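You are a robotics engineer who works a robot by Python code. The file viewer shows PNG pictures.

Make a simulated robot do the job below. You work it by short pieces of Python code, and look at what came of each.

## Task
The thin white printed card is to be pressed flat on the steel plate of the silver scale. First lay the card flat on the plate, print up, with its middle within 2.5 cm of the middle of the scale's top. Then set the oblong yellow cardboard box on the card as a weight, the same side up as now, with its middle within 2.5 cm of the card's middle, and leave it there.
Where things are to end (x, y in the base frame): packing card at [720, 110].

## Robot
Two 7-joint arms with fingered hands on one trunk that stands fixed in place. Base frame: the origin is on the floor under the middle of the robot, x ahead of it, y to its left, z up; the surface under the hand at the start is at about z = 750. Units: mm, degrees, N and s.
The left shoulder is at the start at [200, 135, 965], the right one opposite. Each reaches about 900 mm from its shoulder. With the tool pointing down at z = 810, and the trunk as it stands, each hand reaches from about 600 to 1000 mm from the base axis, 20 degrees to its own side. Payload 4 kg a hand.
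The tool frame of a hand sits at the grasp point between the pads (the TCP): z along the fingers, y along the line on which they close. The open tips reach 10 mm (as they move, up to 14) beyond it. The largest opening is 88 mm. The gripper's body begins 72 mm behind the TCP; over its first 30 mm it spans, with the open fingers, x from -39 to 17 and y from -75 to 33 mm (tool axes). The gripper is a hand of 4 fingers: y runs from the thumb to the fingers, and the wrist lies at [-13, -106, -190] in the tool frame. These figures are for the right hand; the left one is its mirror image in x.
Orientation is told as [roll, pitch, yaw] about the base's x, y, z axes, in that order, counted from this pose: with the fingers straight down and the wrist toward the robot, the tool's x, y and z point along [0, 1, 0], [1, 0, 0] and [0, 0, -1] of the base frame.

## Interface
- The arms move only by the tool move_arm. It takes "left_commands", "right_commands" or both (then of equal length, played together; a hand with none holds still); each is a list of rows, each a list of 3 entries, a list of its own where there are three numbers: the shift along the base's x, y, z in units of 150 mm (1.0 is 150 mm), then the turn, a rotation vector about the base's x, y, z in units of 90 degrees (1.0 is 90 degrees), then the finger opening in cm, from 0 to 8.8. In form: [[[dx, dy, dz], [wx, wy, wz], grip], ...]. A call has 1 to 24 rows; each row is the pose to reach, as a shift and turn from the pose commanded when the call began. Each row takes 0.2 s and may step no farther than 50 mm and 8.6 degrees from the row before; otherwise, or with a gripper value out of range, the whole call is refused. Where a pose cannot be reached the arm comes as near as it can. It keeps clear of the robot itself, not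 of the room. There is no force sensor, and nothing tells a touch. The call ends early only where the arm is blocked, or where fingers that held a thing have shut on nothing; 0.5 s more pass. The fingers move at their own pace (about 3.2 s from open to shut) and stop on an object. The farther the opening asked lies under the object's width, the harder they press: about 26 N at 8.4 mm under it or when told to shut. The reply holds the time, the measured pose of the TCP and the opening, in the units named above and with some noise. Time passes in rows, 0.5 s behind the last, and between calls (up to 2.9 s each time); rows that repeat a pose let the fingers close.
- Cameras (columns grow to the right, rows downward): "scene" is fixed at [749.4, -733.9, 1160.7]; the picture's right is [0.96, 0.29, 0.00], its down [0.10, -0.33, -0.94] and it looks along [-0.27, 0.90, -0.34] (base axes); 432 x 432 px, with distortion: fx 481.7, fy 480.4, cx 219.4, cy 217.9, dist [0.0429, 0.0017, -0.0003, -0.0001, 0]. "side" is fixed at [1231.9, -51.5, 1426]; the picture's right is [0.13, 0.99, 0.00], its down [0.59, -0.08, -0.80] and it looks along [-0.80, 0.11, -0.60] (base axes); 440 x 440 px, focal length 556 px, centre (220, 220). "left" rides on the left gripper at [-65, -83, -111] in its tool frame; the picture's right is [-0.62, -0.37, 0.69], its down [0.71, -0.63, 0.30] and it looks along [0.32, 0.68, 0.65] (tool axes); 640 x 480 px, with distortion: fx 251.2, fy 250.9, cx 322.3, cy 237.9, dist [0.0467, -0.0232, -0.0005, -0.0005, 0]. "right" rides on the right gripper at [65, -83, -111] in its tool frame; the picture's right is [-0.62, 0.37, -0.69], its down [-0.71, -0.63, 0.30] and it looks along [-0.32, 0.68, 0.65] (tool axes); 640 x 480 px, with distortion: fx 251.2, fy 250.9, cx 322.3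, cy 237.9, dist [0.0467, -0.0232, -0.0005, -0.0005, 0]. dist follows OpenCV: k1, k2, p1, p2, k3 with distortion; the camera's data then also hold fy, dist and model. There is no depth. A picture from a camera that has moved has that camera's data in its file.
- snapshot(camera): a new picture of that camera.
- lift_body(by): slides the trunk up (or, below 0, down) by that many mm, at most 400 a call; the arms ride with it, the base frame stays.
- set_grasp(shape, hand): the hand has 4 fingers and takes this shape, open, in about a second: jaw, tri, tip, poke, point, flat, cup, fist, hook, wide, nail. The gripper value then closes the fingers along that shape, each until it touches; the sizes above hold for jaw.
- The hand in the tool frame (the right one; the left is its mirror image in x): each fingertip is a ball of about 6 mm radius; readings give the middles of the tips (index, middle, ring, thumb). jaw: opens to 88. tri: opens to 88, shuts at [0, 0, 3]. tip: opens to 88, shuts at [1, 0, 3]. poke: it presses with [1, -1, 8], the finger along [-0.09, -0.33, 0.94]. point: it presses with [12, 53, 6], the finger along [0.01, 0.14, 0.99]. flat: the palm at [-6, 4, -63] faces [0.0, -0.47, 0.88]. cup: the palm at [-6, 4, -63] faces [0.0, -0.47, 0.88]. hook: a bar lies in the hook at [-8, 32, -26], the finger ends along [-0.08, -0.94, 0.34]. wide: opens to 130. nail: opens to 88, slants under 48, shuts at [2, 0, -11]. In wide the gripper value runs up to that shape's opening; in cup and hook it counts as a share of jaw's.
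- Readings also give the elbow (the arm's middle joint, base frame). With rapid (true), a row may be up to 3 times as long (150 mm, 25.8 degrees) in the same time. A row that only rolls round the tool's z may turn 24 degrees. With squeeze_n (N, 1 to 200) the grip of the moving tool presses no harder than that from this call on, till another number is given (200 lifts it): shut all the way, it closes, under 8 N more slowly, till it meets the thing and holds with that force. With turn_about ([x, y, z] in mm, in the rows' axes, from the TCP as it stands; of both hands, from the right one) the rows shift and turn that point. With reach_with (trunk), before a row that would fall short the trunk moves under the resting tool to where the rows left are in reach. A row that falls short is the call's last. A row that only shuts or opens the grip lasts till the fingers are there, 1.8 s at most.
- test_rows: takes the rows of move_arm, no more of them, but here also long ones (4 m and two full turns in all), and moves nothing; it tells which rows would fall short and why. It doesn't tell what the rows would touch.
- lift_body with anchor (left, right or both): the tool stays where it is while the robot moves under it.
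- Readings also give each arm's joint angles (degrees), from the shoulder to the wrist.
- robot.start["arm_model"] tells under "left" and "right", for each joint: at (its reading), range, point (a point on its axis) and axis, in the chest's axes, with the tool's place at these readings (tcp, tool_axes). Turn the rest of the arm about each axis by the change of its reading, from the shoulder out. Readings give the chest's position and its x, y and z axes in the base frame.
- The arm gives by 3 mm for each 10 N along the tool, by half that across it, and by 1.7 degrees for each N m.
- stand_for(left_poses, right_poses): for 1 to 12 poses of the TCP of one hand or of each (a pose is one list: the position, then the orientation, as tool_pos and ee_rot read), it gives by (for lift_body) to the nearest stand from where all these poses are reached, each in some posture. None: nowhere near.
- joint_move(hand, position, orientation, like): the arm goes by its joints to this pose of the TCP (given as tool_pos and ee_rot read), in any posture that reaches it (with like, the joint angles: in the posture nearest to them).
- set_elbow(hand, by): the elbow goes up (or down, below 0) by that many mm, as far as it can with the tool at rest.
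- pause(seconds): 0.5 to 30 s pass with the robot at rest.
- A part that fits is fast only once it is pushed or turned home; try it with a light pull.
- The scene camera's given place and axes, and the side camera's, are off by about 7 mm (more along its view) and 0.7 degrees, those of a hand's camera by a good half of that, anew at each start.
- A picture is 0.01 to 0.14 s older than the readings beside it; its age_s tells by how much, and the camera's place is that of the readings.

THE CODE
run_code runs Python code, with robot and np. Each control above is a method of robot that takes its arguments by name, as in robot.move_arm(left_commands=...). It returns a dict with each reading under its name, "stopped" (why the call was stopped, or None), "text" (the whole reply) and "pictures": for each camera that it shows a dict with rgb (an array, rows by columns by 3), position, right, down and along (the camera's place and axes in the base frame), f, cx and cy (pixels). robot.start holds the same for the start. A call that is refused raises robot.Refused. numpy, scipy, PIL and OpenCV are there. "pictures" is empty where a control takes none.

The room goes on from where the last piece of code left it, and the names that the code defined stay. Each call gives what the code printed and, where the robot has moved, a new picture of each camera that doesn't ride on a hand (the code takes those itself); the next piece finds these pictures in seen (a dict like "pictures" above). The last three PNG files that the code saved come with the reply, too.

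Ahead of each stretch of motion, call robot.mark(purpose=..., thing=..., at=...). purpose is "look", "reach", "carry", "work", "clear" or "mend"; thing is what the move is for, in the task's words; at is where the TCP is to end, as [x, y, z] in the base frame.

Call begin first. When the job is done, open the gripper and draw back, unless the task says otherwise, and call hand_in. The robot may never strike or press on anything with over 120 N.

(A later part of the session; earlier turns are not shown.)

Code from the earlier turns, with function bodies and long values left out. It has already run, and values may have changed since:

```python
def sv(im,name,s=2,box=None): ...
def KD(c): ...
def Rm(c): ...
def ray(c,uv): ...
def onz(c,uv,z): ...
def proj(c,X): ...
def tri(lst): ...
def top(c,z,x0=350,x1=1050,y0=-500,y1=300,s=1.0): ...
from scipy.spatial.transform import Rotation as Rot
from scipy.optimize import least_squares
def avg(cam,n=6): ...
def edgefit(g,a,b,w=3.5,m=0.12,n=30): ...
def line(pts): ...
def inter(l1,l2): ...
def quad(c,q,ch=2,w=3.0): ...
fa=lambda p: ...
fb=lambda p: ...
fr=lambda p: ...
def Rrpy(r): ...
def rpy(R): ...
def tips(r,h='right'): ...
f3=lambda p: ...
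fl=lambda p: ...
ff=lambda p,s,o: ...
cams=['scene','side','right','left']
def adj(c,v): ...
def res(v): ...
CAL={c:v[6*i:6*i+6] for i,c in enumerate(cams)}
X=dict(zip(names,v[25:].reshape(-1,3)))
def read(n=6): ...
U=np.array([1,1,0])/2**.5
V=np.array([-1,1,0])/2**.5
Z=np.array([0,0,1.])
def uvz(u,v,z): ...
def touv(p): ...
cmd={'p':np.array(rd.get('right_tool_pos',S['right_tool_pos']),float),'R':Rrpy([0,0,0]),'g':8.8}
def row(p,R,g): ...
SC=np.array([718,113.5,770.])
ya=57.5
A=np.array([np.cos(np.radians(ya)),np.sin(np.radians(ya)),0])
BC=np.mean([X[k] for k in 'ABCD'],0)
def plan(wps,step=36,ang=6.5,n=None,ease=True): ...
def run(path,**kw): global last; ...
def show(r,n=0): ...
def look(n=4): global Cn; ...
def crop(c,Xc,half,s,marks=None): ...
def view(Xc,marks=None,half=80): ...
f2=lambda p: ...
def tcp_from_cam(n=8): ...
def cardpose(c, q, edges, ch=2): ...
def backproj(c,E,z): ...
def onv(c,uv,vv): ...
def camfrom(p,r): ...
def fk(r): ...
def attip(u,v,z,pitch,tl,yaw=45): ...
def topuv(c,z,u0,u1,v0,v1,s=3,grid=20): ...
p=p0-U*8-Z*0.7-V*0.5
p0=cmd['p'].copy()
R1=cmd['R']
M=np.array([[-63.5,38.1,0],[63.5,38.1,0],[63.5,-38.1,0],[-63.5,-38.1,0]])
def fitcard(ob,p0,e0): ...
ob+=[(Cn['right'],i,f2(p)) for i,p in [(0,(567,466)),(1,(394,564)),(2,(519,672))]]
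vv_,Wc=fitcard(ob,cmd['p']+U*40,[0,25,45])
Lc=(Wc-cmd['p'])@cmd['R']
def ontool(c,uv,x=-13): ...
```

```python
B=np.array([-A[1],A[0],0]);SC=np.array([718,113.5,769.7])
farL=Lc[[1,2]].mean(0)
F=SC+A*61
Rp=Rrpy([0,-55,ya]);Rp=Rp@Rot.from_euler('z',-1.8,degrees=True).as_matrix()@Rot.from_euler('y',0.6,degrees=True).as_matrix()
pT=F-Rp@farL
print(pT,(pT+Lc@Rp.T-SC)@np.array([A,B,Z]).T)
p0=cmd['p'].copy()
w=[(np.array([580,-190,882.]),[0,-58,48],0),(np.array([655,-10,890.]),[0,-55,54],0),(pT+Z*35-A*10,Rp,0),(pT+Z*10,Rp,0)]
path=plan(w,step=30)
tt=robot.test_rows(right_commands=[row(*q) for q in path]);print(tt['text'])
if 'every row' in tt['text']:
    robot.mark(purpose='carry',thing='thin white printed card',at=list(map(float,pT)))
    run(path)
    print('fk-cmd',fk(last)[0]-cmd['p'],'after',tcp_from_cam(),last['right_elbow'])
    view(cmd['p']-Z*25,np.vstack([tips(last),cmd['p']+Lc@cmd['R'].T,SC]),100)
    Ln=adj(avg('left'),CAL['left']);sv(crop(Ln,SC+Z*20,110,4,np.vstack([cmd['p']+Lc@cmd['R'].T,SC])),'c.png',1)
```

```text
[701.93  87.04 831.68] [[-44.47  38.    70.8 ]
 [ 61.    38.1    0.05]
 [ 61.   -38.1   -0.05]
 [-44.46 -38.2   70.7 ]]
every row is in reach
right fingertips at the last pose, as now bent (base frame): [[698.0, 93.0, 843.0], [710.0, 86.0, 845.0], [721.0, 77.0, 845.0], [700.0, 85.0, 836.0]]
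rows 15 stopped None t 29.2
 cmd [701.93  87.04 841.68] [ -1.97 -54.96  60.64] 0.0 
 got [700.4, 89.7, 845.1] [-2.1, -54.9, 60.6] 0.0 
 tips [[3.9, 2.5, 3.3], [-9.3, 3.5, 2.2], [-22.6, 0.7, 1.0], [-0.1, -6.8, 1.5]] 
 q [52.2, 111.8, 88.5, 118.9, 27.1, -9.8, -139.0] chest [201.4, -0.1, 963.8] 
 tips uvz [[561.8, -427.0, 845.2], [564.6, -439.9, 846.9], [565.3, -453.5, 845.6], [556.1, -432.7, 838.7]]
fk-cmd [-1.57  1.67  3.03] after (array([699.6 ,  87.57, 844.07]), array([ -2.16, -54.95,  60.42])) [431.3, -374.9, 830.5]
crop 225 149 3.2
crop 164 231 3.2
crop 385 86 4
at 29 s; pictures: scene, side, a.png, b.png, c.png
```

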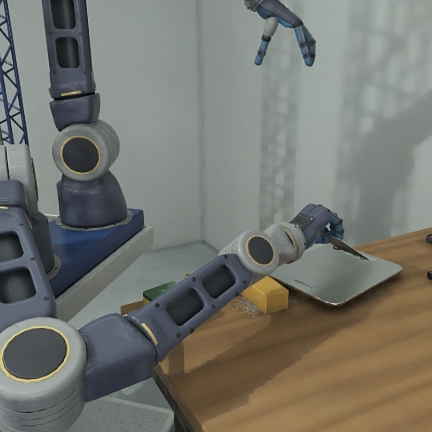

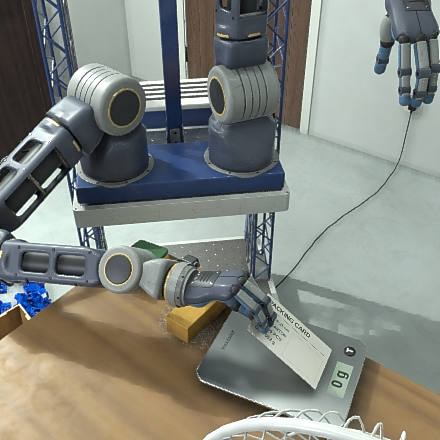

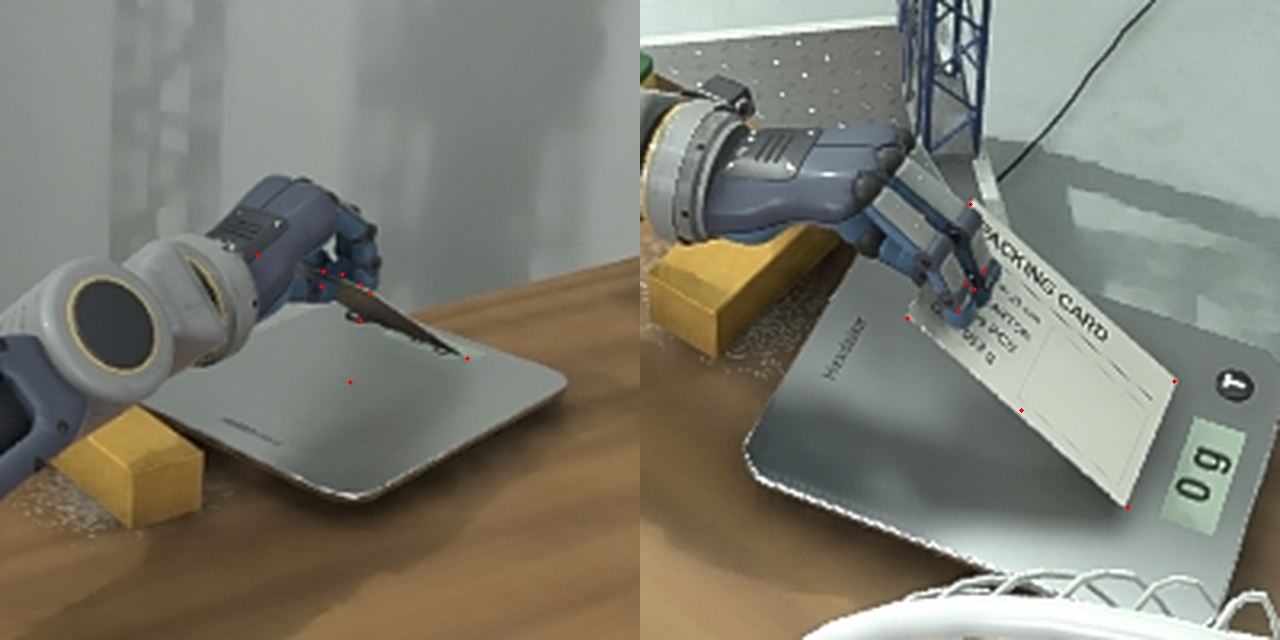

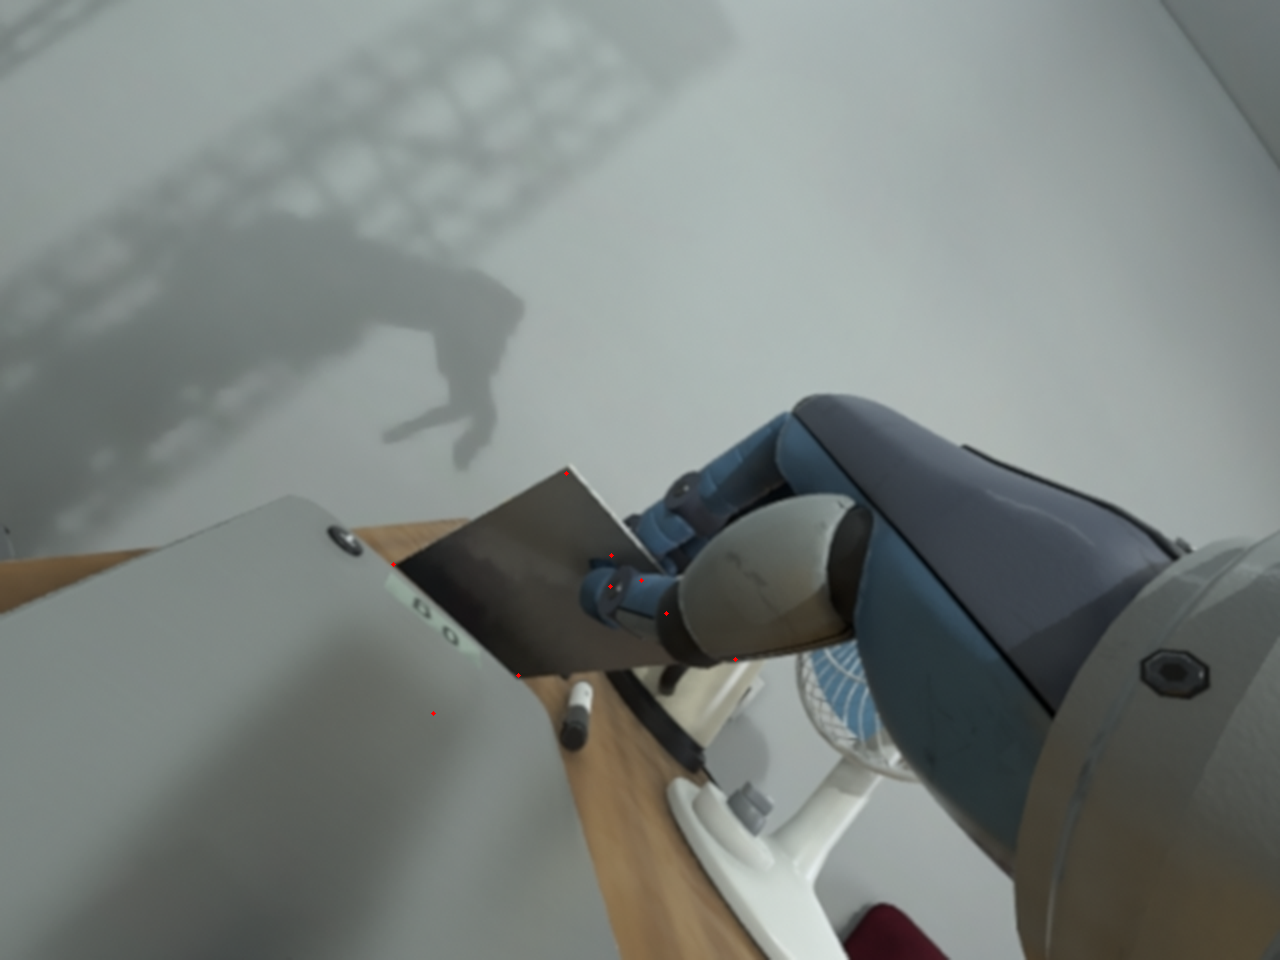

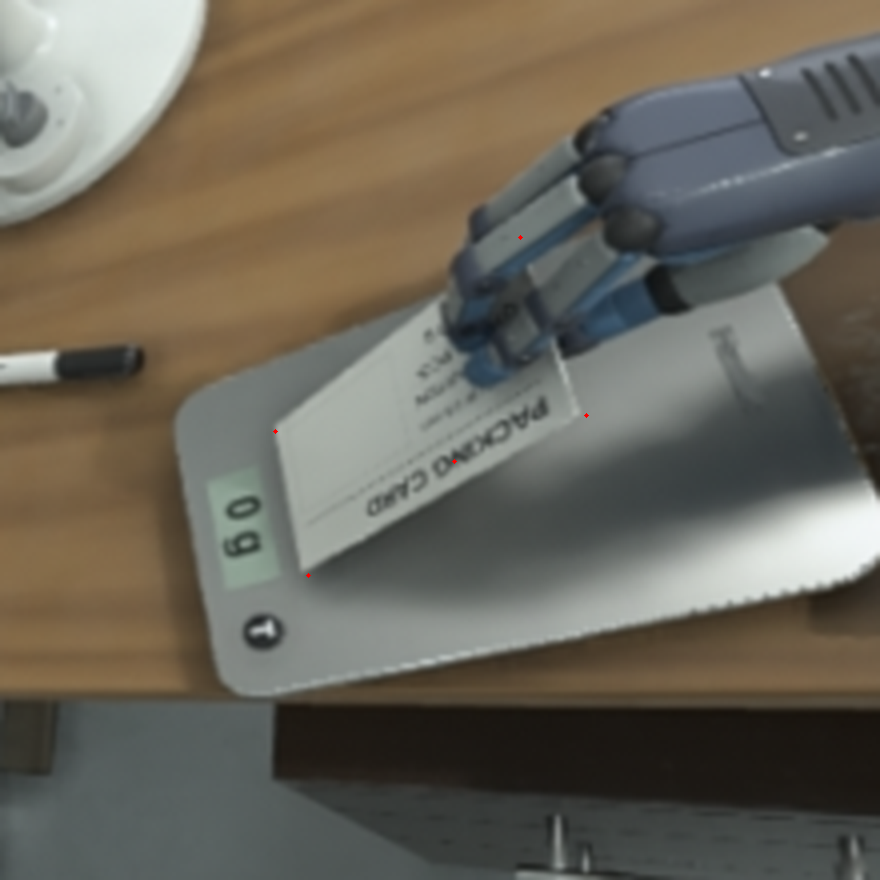

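```python
def thumb(s,h,th,g):
    R=Rrpy([0,th-90,ya]);return (F+A*s+Z*h-R@np.array([0,-6-g*5,2.]),R,g)
Rb=Rrpy([0,-49,ya])@Rot.from_euler('z',-1.0,degrees=True).as_matrix()
pb=F-A*98.8+Z*45.5-Rb@np.array([0,0,2.])
def mid(a,b,t): return (a[0]+(b[0]-a[0])*t,Rot.from_rotvec(Rot.from_matrix(b[1]@a[1].T).as_rotvec()*t).as_matrix()@a[1],a[2]+(b[2]-a[2])*t)
W0=(pT,Rp,0.);W0b=(pb,Rb,0.);W1=thumb(-112,20.4,49,2.2);W2=thumb(-125.3,11.5,60,4.2);W3=thumb(-143,11,70,5.6)
path=[(pT+Z*5,Rp,0.),W0,mid(W0,W0b,.3),mid(W0,W0b,.65),W0b]+[mid(W0b,W1,t) for t in (.25,.5,.75,1)]+[mid(W1,W2,t) for t in (.25,.5,.75,1)]+[mid(W2,W3,t) for t in (.33,.67,1)]
path=[(p,R,(max(g,1.25) if g>0 else 0.)) for p,R,g in path]
for p,R,g in path: print(((p-F)@np.array([A,B,Z]).T).round(1),rpy(R).round(1),round(g,2),'wrist',(p+R@[-13,-106,-190]).round(0),'cam',(p+R@[65,-83,-111]).round(0))
tt=robot.test_rows(right_commands=[row(*q) for q in path]);print(tt['text'])
if 'every row' in tt['text']:
    robot.mark(purpose='carry',thing='thin white printed card',at=list(map(float,W3[0])))
    run(path)
    print('fk-cmd',fk(last)[0]-cmd['p'],'after',tcp_from_cam(),last['right_elbow'])
    view(SC-A*30+Z*15,np.vstack([tips(last),SC]),100)
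    Ln=adj(avg('left'),CAL['left']);sv(crop(Ln,SC+Z*20,110,4,SC),'c.png',1)
```

```text
[-92.   -0.7  67. ] [ -2.  -55.   60.6] 0.0 wrist [ 601. -105.  859.] cam [575.   2. 831.]
[-92.   -0.7  62. ] [ -2.  -55.   60.6] 0.0 wrist [ 601. -105.  854.] cam [575.   2. 826.]
[-94.5  -0.5  57.4] [ -1.7 -53.2  60.1] 0.0 wrist [ 599. -106.  856.] cam [573.   0. 826.]
[-97.4  -0.2  52.1] [ -1.4 -51.1  59.5] 0.0 wrist [ 597. -107.  859.] cam [571.  -1. 826.]
[-100.3   -0.    46.8] [ -1.2 -49.   59. ] 0.0 wrist [ 595. -107.  861.] cam [569.  -3. 826.]
[-100.4   -0.    43.4] [ -0.8 -47.   58.6] 1.25 wrist [ 596. -105.  865.] cam [569.  -2. 827.]
[-100.4    0.    39.9] [ -0.5 -45.   58.2] 1.25 wrist [ 596. -104.  869.] cam [569.  -1. 829.]
[-100.4    0.    36.5] [ -0.2 -43.   57.8] 1.65 wrist [ 597. -102.  873.] cam [569.  -0. 831.]
[-100.5   -0.    33.1] [ -0.  -41.   57.5] 2.2 wrist [598. -99. 877.] cam [569.   1. 832.]
[-101.1    0.    31.5] [  0.  -38.2  57.5] 2.7 wrist [599. -97. 885.] cam [570.   2. 837.]
[-101.7    0.    29.9] [  0.  -35.5  57.5] 3.2 wrist [601. -94. 893.] cam [570.   3. 842.]
[-102.3   -0.    28.3] [  0.  -32.7  57.5] 3.7 wrist [604. -90. 900.] cam [571.   4. 846.]
[-102.9    0.    26.7] [  0.  -30.   57.5] 4.2 wrist [606. -86. 908.] cam [572.   6. 851.]
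[-105.8    0.    26. ] [ -0.  -26.7  57.5] 4.66 wrist [608. -83. 918.] cam [572.   6. 858.]
[-108.8   -0.    25.2] [ -0.  -23.3  57.5] 5.14 wrist [611. -79. 928.] cam [573.   7. 864.]
[-111.7   -0.    24.5] [ -0.  -20.   57.5] 5.6 wrist [613. -75. 936.] cam [574.   8. 870.]
every row is in reach
right fingertips at the last pose, as now bent (base frame): [[687.0, 76.0, 793.0], [699.0, 70.0, 795.0], [709.0, 60.0, 796.0], [686.0, 66.0, 791.0]]
rows 16 stopped None t 32.8
 cmd [690.74  70.71 794.21] [ -0.  -20.   57.5] 5.6 
 got [689.0, 71.2, 796.7] [0.2, -19.9, 57.3] 53.6 
 tips [[4.7, 34.2, 3.2], [-8.7, 34.1, 2.5], [-23.4, 34.1, 1.2], [-0.3, -33.8, 1.5]] 
 q [43.5, 77.7, 76.2, 117.8, 57.2, -20.1, -135.9] chest [201.4, -0.1, 963.9] 
 tips uvz [[569.0, -425.2, 805.3], [571.6, -438.3, 805.9], [574.3, -452.8, 807.1], [507.1, -443.8, 783.8]]
fk-cmd [-2.38  0.98  1.08] after (array([688.2 ,  70.49, 795.14]), array([  0.19, -20.  ,  57.25])) [482.1, -350.3, 1033.4]
crop 224 165 3.2
crop 164 245 3.2
crop 385 86 4
at 33 s; pictures: scene, side, a.png, b.png, c.png
```

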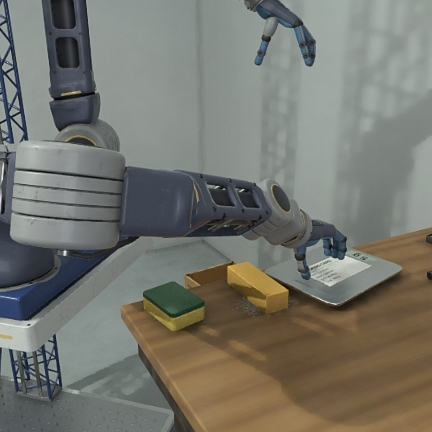

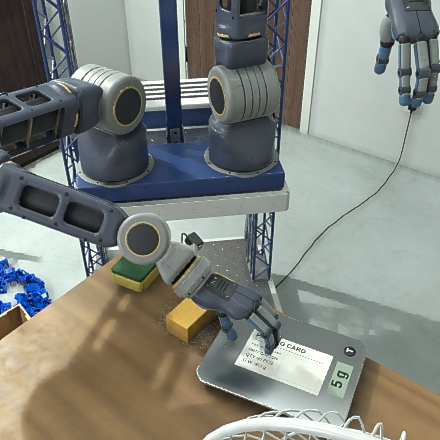

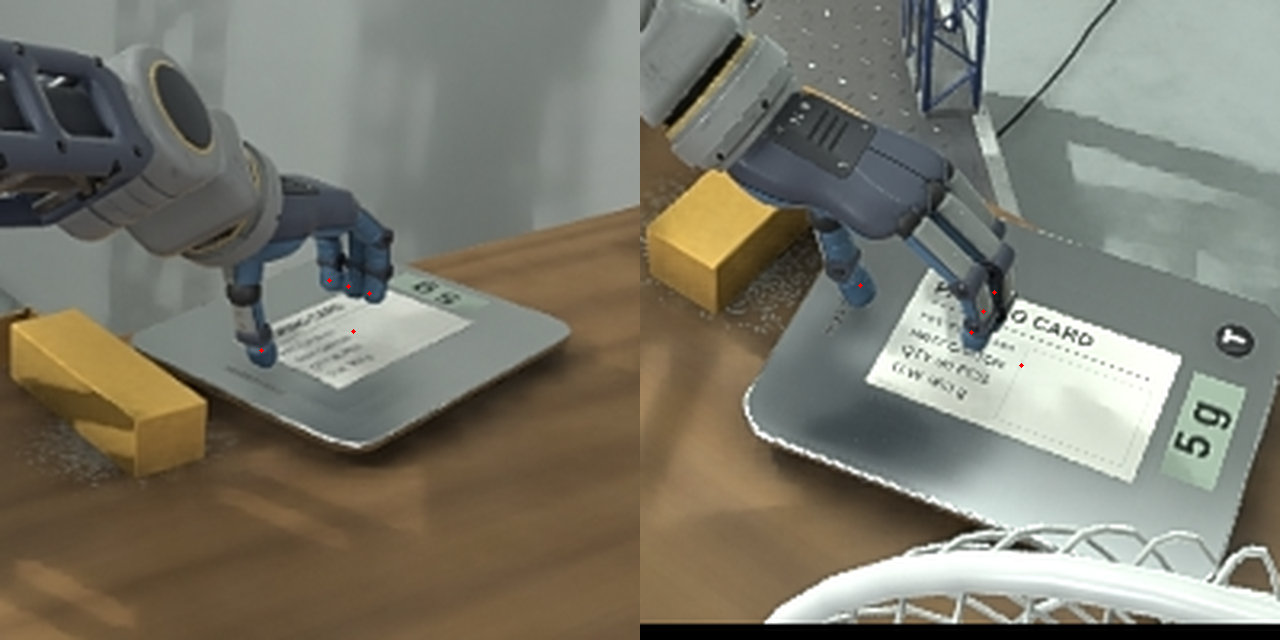

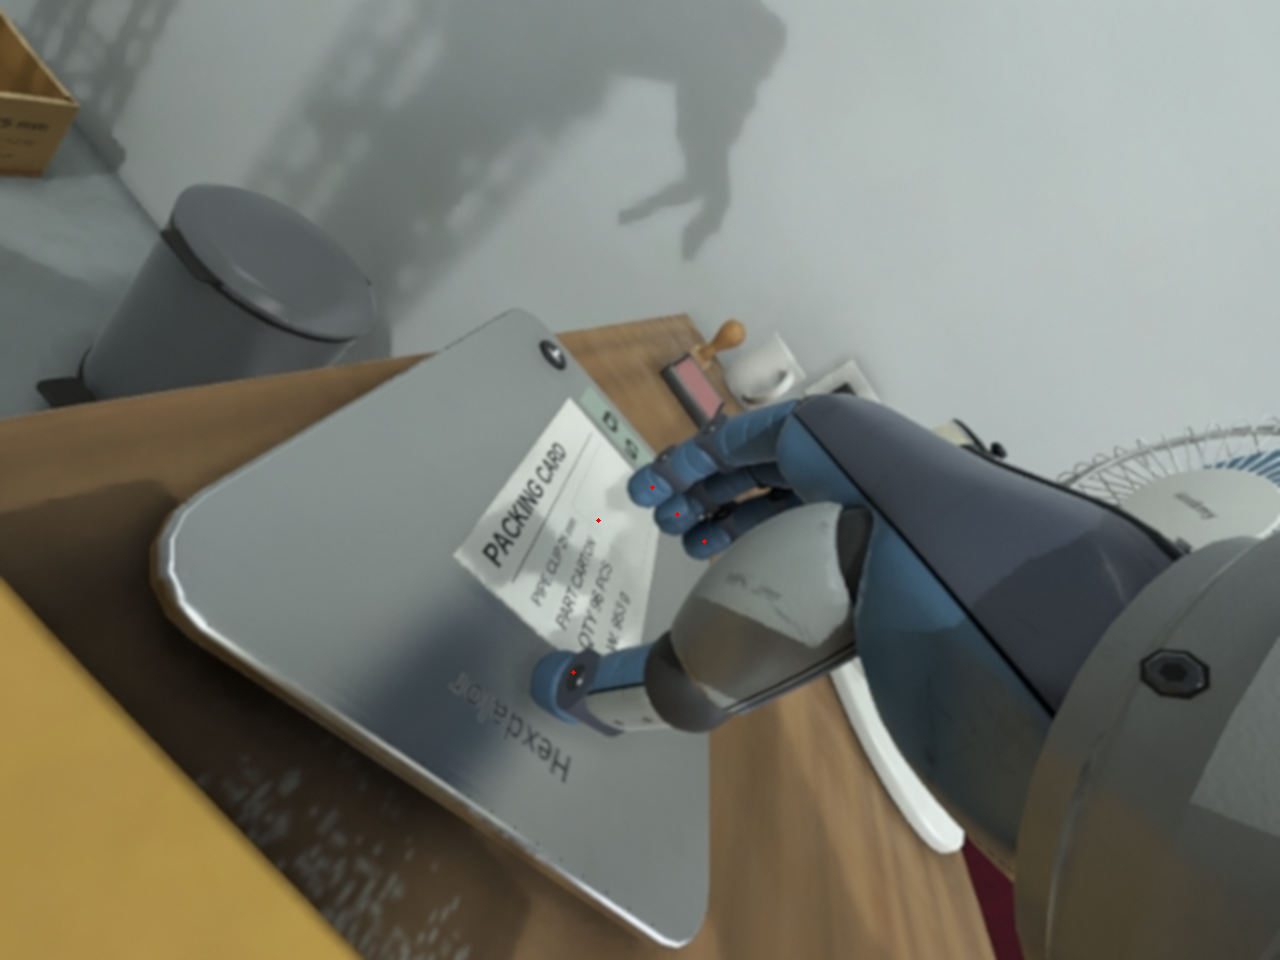

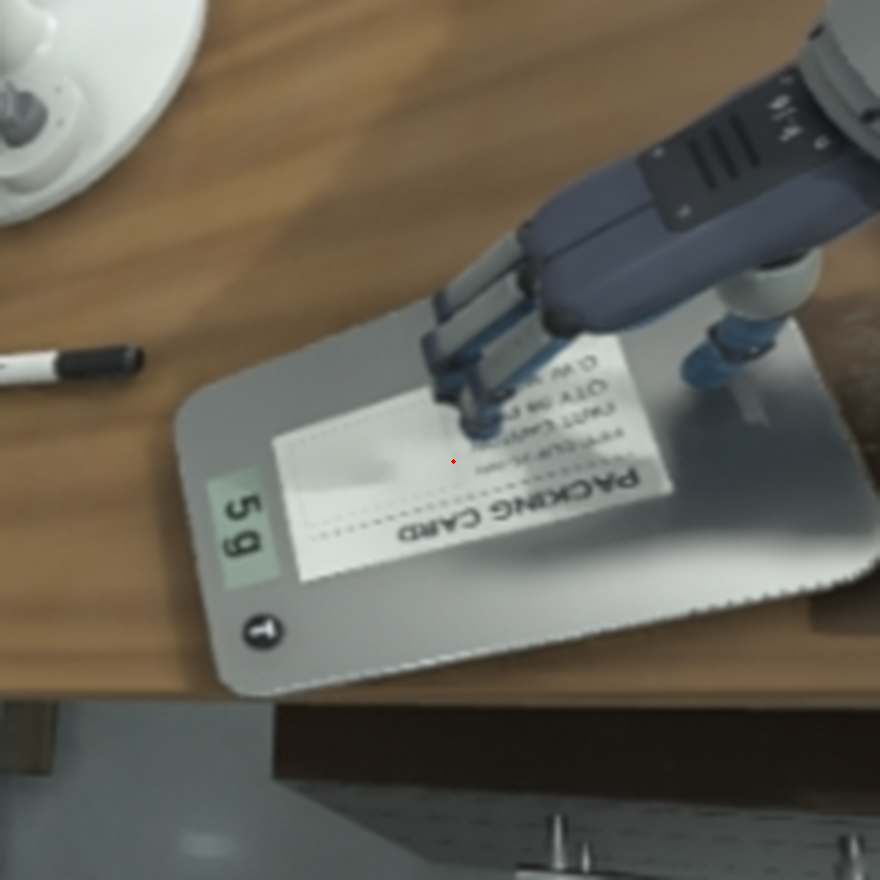

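```python
ob=[(Cn['side'],i,ff((p[0]-640,p[1]),3.2,[164,245])) for i,p in [(0,(930,268)),(1,(1183,354)),(2,(1132,484)),(3,(865,381))]]
ob+=[(Ln,i,ff(p,4,[385,86])) for i,p in [(0,(673,491)),(1,(301,582)),(2,(272,437))]]
ob+=[(Cn['right'],i,f2(p)) for i,p in [(0,(453,555)),(1,(571,398))]]
ob+=[(Cn['scene'],i,ff(p,3.2,[224,165])) for i,p in [(2,(473,322)),(3,(339,390))]]
cardv,Wc=fitcard(ob,SC,[0,0,57]);print('off',cardv[:3]-SC)
BX=np.array([X[k] for k in ['A','B','C','D','Db','Cb','Bb']])
Rg=Rrpy([0,0,45]);pg=np.array([BC[0],BC[1],768.])+V*3+np.array([1.5,-0.7,0])
p0=cmd['p'].copy()
w=[(p0+Z*18-A*10,[0,-15,56],6.0),(np.array([640,34,824.]),[0,-5,50],6.4),(pg+Z*47+U*5,[0,0,45.5],6.4),(pg+Z*33,Rg,6.4)]
path=plan(w,step=26)
tt=robot.test_rows(right_commands=[row(*q) for q in path]);print(tt['text'])
if 'every row' in tt['text']:
    robot.mark(purpose='reach',thing='oblong yellow cardboard box',at=list(map(float,pg)))
    run(path)
    print('fk-cmd',fk(last)[0]-cmd['p'],'after',tcp_from_cam(),last['right_elbow'])
    view(BC,np.vstack([tips(last),BX]),80)
    print(touv(BX))
```

```text
card [719.02 114.87 767.43  -1.1   -1.06  56.5 ] rms 0.6630272916156884
off [ 1.02  1.37 -2.27]
every row is in reach
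right fingertips at the last pose, as now bent (base frame): [[610.0, 37.0, 799.0], [620.0, 27.0, 799.0], [630.0, 17.0, 801.0], [565.0, -15.0, 800.0]]
rows 7 stopped None t 34.6
 cmd [590.88   8.81 801.  ] [ 0. -0. 45.] 6.4 
 got [590.3, 9.7, 802.4] [0.2, -0.3, 44.7] 61.0 
 tips [[4.4, 36.8, 3.1], [-9.3, 37.6, 2.6], [-22.8, 38.5, 0.8], [-0.2, -38.3, 1.7]] 
 q [48.4, 58.9, 77.1, 135.5, 67.1, -33.7, -118.1] chest [201.4, -0.1, 963.5] 
 tips uvz [[461.1, -406.3, 799.5], [461.8, -420.0, 800.0], [462.6, -433.5, 801.7], [386.0, -410.5, 800.5]]
fk-cmd [-2.5   0.48  0.49] after (array([588.91,   8.56, 802.21]), array([ 0.08, -0.34, 44.85])) [435.9, -343.1, 1143.7]
crop 176 197 4.0
crop 121 218 4.0
[[ 401.53 -347.86  783.47]
 [ 444.8  -349.09  784.61]
 [ 445.26 -477.63  784.12]
 [ 402.31 -477.56  783.35]
 [ 402.39 -477.95  749.5 ]
 [ 445.23 -476.63  749.37]
 [ 446.4  -350.14  749.07]]
at 35 s; pictures: scene, side, a.png, b.png
```

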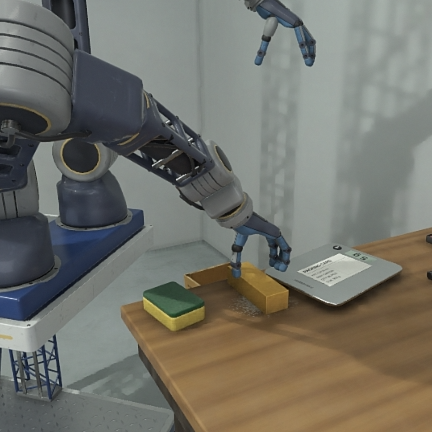

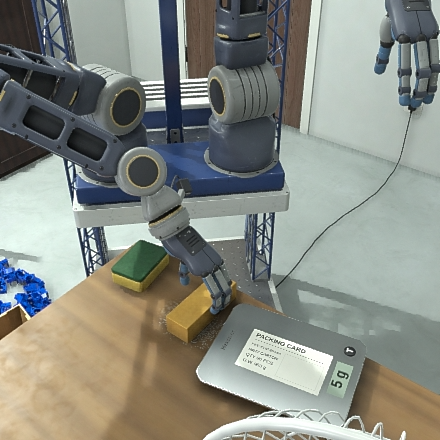

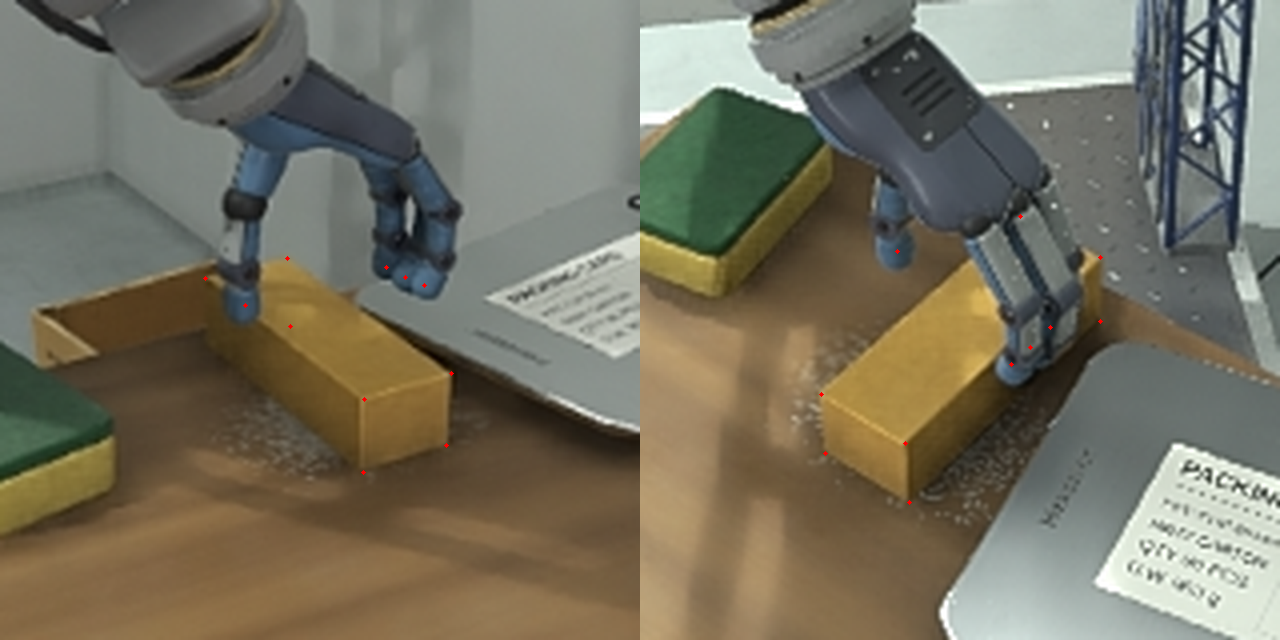

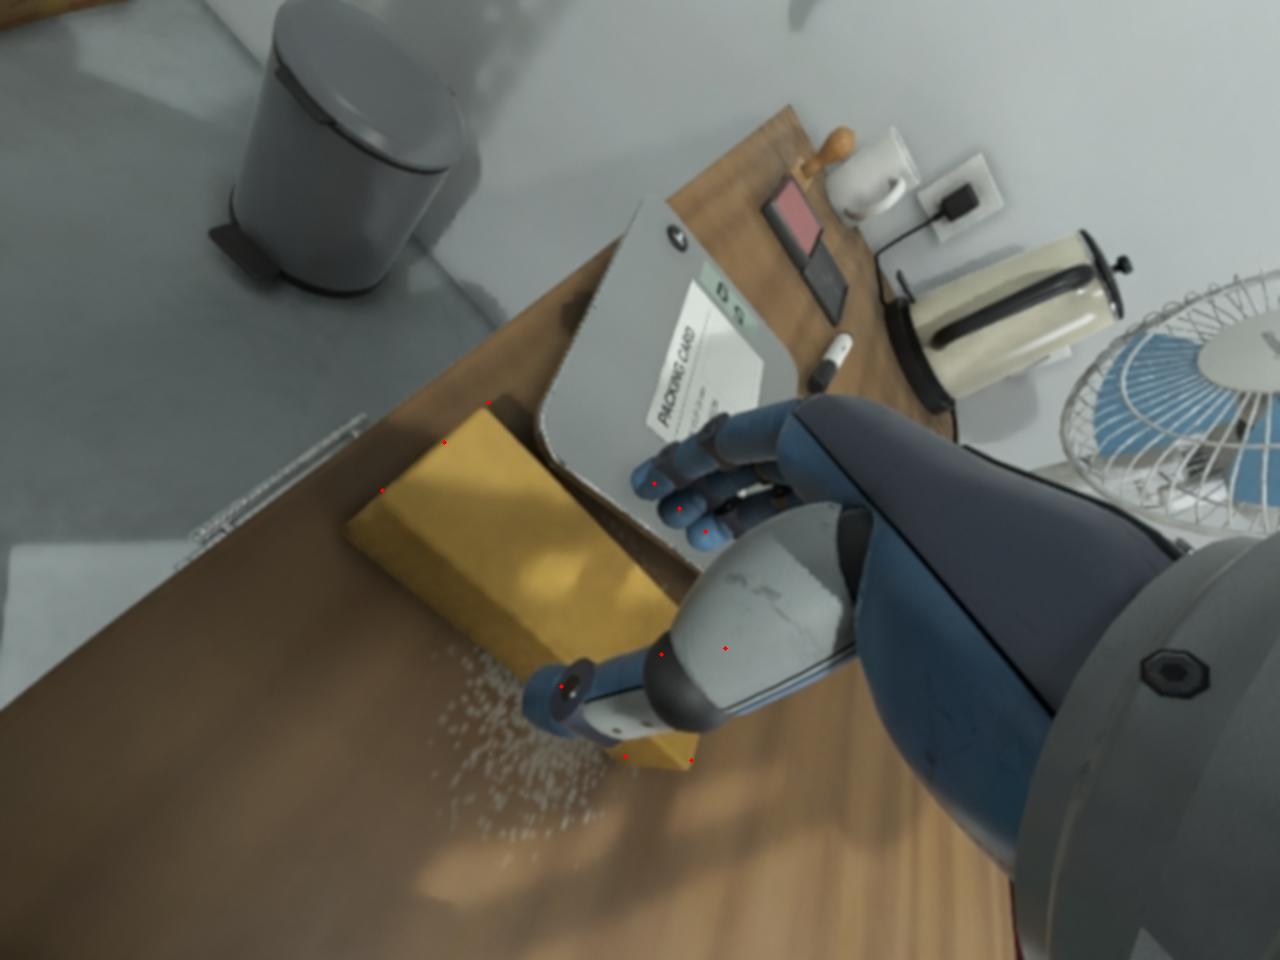

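```python
pg2=pg-U*0.5+V*1
path=plan([(pg2,Rg,5.7)],step=12)+[(pg2,Rg,0.)]
run(path,squeeze_n=16)
print('fk-cmd',fk(last)[0]-cmd['p'],'after',tcp_from_cam(),last['right_elbow'])
view(BC,np.vstack([tips(last),BX]),80)
```

```text
rows 5 stopped None t 37.2
 cmd [589.82   9.16 768.  ] [ 0.  0. 45.] 0.0 
 got [589.3, 8.6, 768.8] [0.1, -0.3, 45.0] 38.2 
 tips [[5.2, 25.4, 2.9], [-9.5, 25.9, 3.4], [-23.2, 25.9, -0.6], [1.3, -26.5, 1.0]] 
 q [46.7, 64.8, 73.6, 135.9, 58.4, -37.0, -114.6] chest [201.7, -0.2, 964.9] 
 tips uvz [[448.2, -405.4, 766.0], [448.7, -420.1, 765.5], [448.7, -433.8, 769.5], [396.3, -409.3, 767.7]]
fk-cmd [-1.93  0.01  1.67] after (array([587.13,   8.71, 769.45]), array([ 0.13, -0.34, 44.89])) [449.0, -349.0, 1109.9]
crop 176 197 4.0
crop 121 218 4.0
at 37 s; pictures: scene, side, a.png, b.png
```

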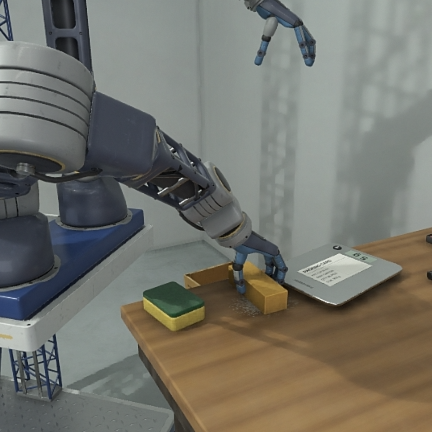

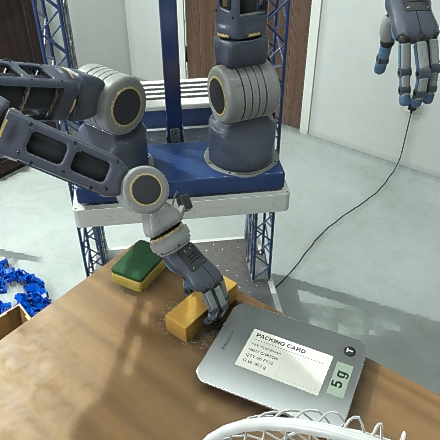

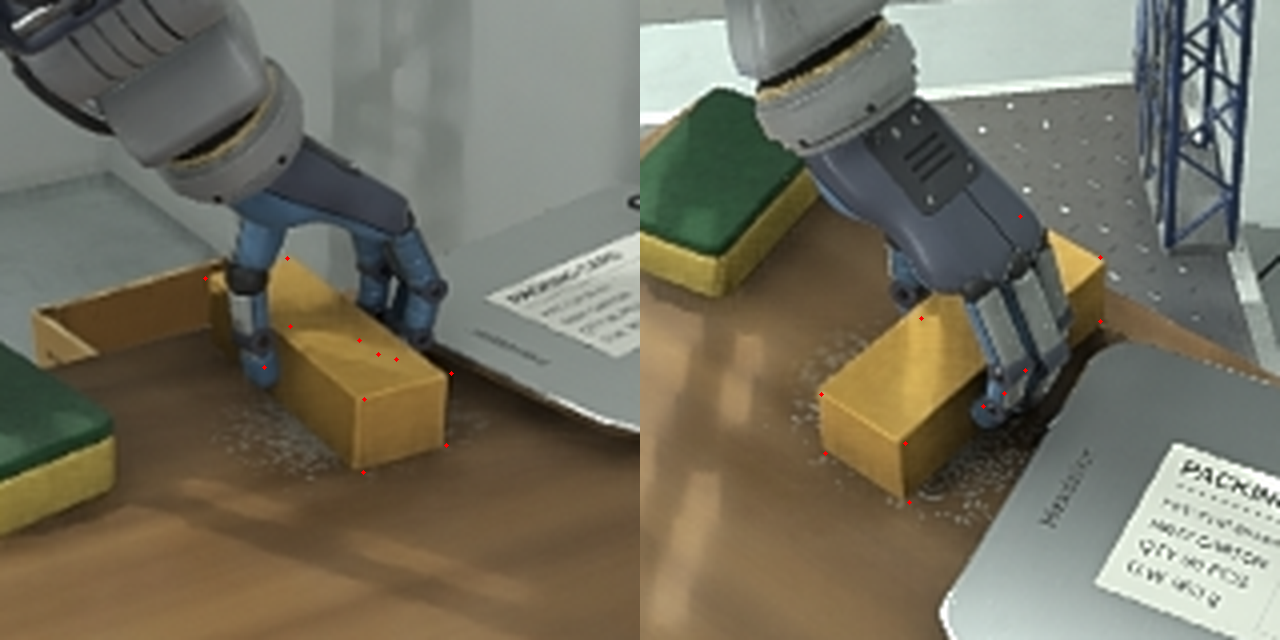

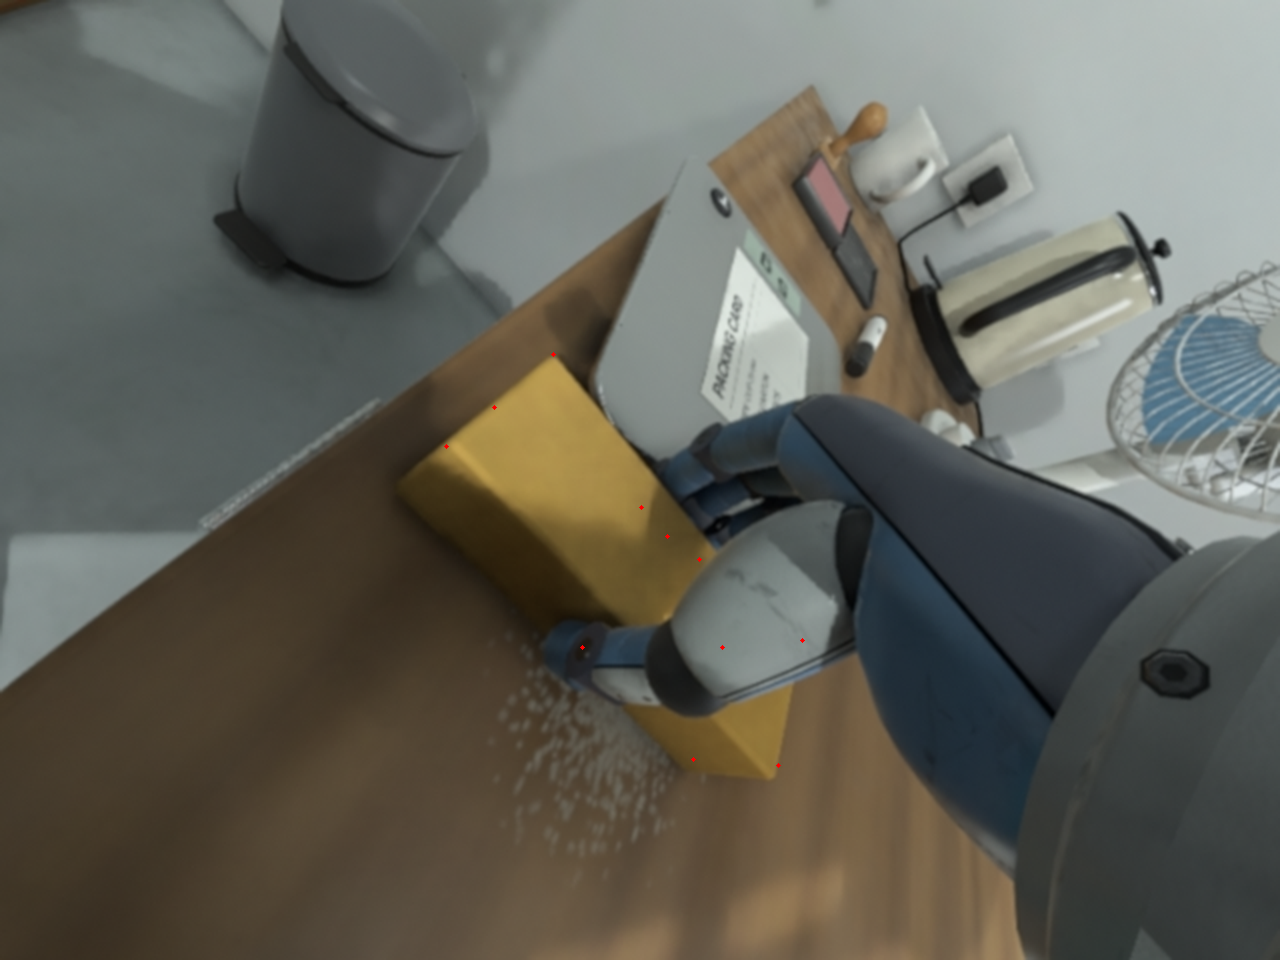

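```python
p0=cmd['p'].copy();Re=Rrpy([0,0,-32])
pe=np.array([718.5,114.3,788.0])+A*3.5+np.array([1.5,-0.5,0])
w=[(p0+Z*30,Rg,0),(p0+Z*56+U*14,[0,0,37],0),(np.array([685,88,826.]),[0,0,-14],0),(pe+Z*24,[0,0,-31],0),(pe+Z*12,Re,0)]
path=plan(w,step=20)
tt=robot.test_rows(right_commands=[row(*q) for q in path]);print(tt['text'])
if 'every row' in tt['text']:
    robot.mark(purpose='carry',thing='oblong yellow cardboard box',at=list(map(float,pe)))
    run(path)
    print('fk-cmd',fk(last)[0]-cmd['p'],'after',tcp_from_cam(),last['right_elbow'])
    BL=(BX-p0)@Rg
    view(SC+Z*20,np.vstack([cmd['p']+BL@Re.T,Wc]),90)
    Ln=adj(avg('left'),CAL['left']);sv(crop(Ln,SC+Z*20,110,4,SC),'c.png',1)
```

```text
every row is in reach
right fingertips at the last pose, as now bent (base frame): [[745.0, 108.0, 798.0], [737.0, 95.0, 798.0], [730.0, 84.0, 801.0], [699.0, 132.0, 799.0]]
rows 16 stopped None t 40.7
 cmd [721.88 116.75 800.  ] [  0.   0. -32.] 0.0 
 got [720.3, 118.5, 800.1] [0.0, 0.2, -32.0] 37.2 
 tips [[4.9, 25.1, 2.5], [-9.8, 25.0, 2.3], [-22.5, 25.5, 0.2], [0.1, -25.2, 2.6]] 
 q [3.9, 64.8, 65.7, 94.2, 81.4, -82.9, -59.1] chest [201.8, 0.1, 964.8] 
 tips uvz [[603.5, -448.9, 797.5], [589.2, -452.1, 797.7], [576.9, -455.4, 799.8], [587.5, -401.0, 797.6]]
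fk-cmd [-2.37  2.05  0.72] after (array([720.18, 117.74, 801.22]), array([  0.01,  -0.02, -32.2 ])) [532.0, -123.0, 1105.1]
crop 244 168 3.5555555555555554
crop 193 260 3.5555555555555554
crop 385 85 4
at 41 s; pictures: scene, side, a.png, b.png, c.png
```

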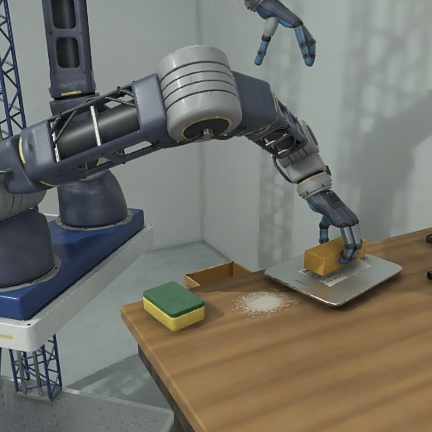

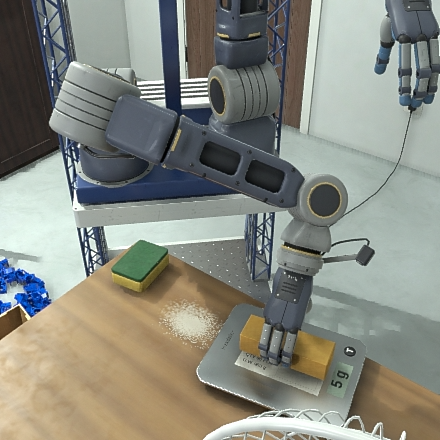

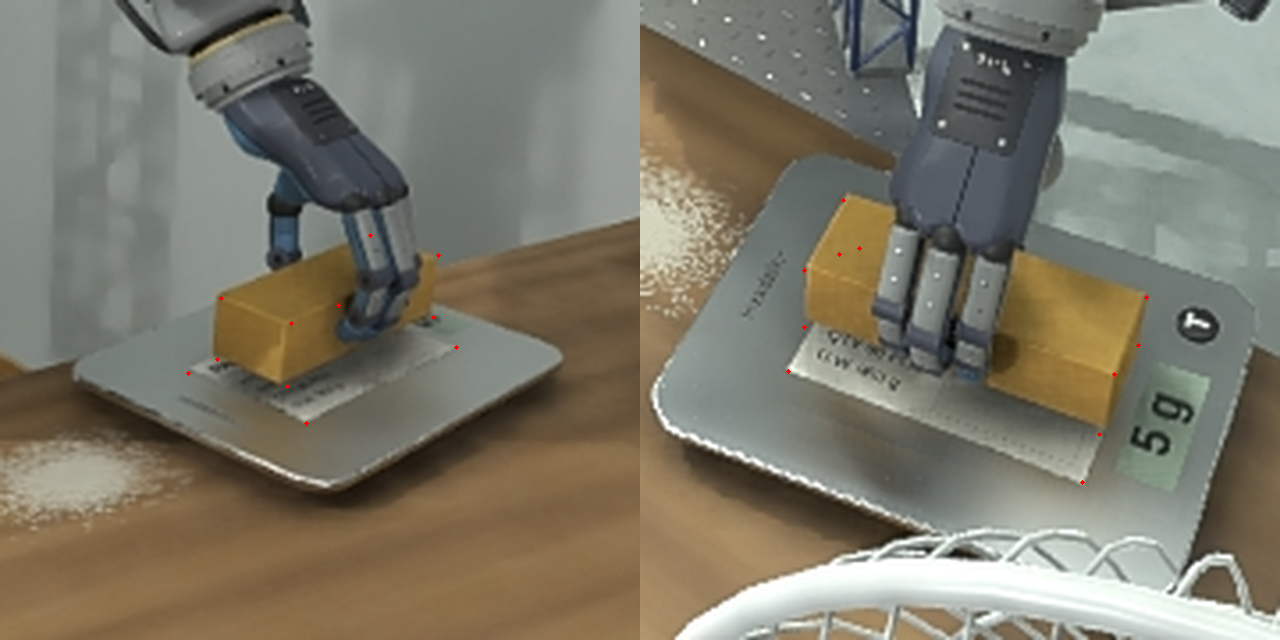

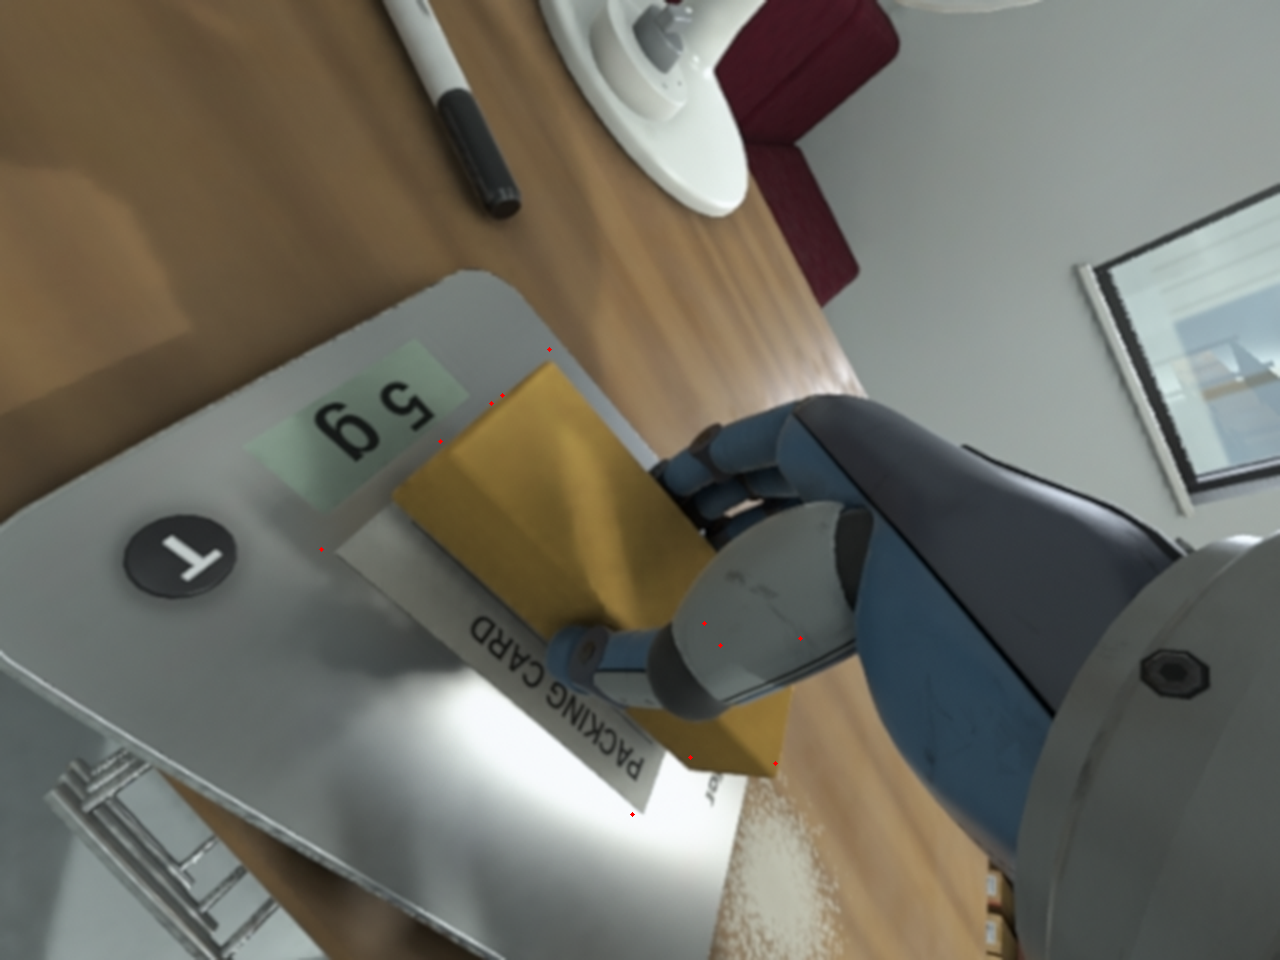

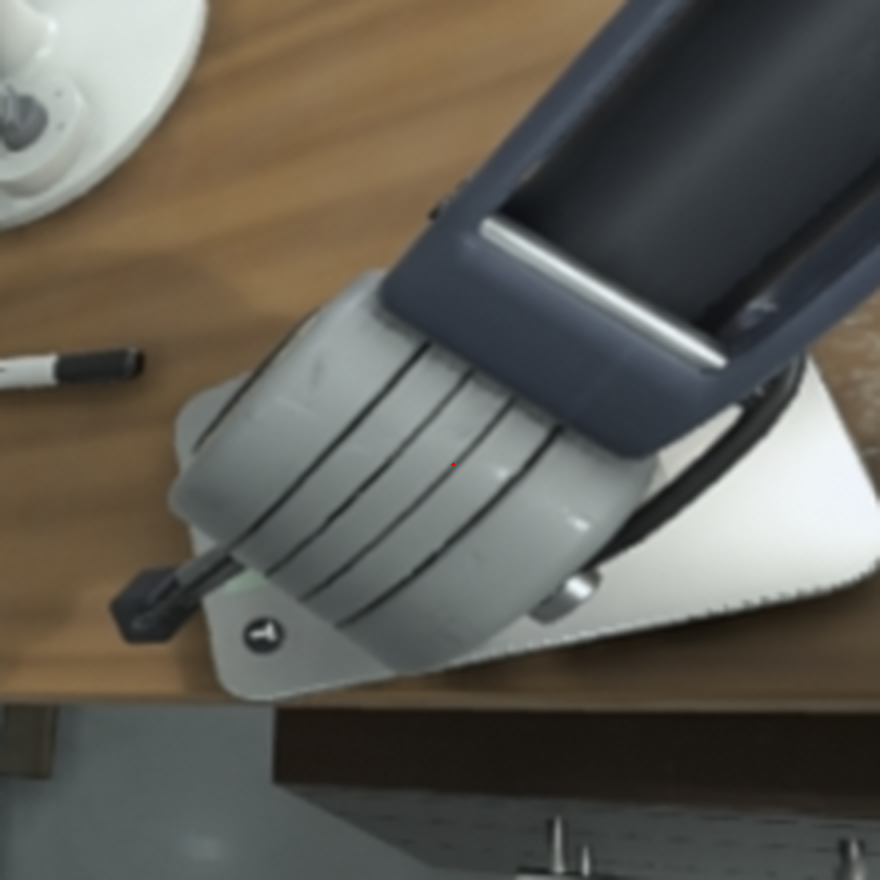

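```python
run([(pe+Z*6.5,Re,0.),(pe+Z*2,Re,0.),(pe-Z*1.2,Re,0.)])
print('fk-cmd',fk(last)[0]-cmd['p'],'after',tcp_from_cam())
view(SC+Z*20,None,90)
```

```text
rows 3 stopped None t 41.7
 cmd [721.88 116.75 786.8 ] [  0.   0. -32.] 0.0 
 got [721.1, 118.3, 788.9] [0.2, 0.2, -32.0] 37.2 
 tips [[4.9, 25.1, 2.5], [-9.8, 25.0, 2.3], [-22.5, 25.5, 0.2], [0.1, -25.2, 2.6]] 
 q [3.6, 65.7, 64.6, 94.3, 80.4, -82.1, -58.3] chest [201.8, 0.1, 964.8] 
 tips uvz [[604.0, -449.6, 786.3], [589.6, -452.8, 786.5], [577.4, -456.2, 788.5], [588.0, -401.7, 786.4]]
fk-cmd [-1.37  1.26  1.85] after (array([720.82, 118.28, 787.69]), array([  0.12,   0.05, -32.06]))
crop 244 168 3.5555555555555554
crop 193 260 3.5555555555555554
at 42 s; pictures: scene, side, a.png, b.png
```

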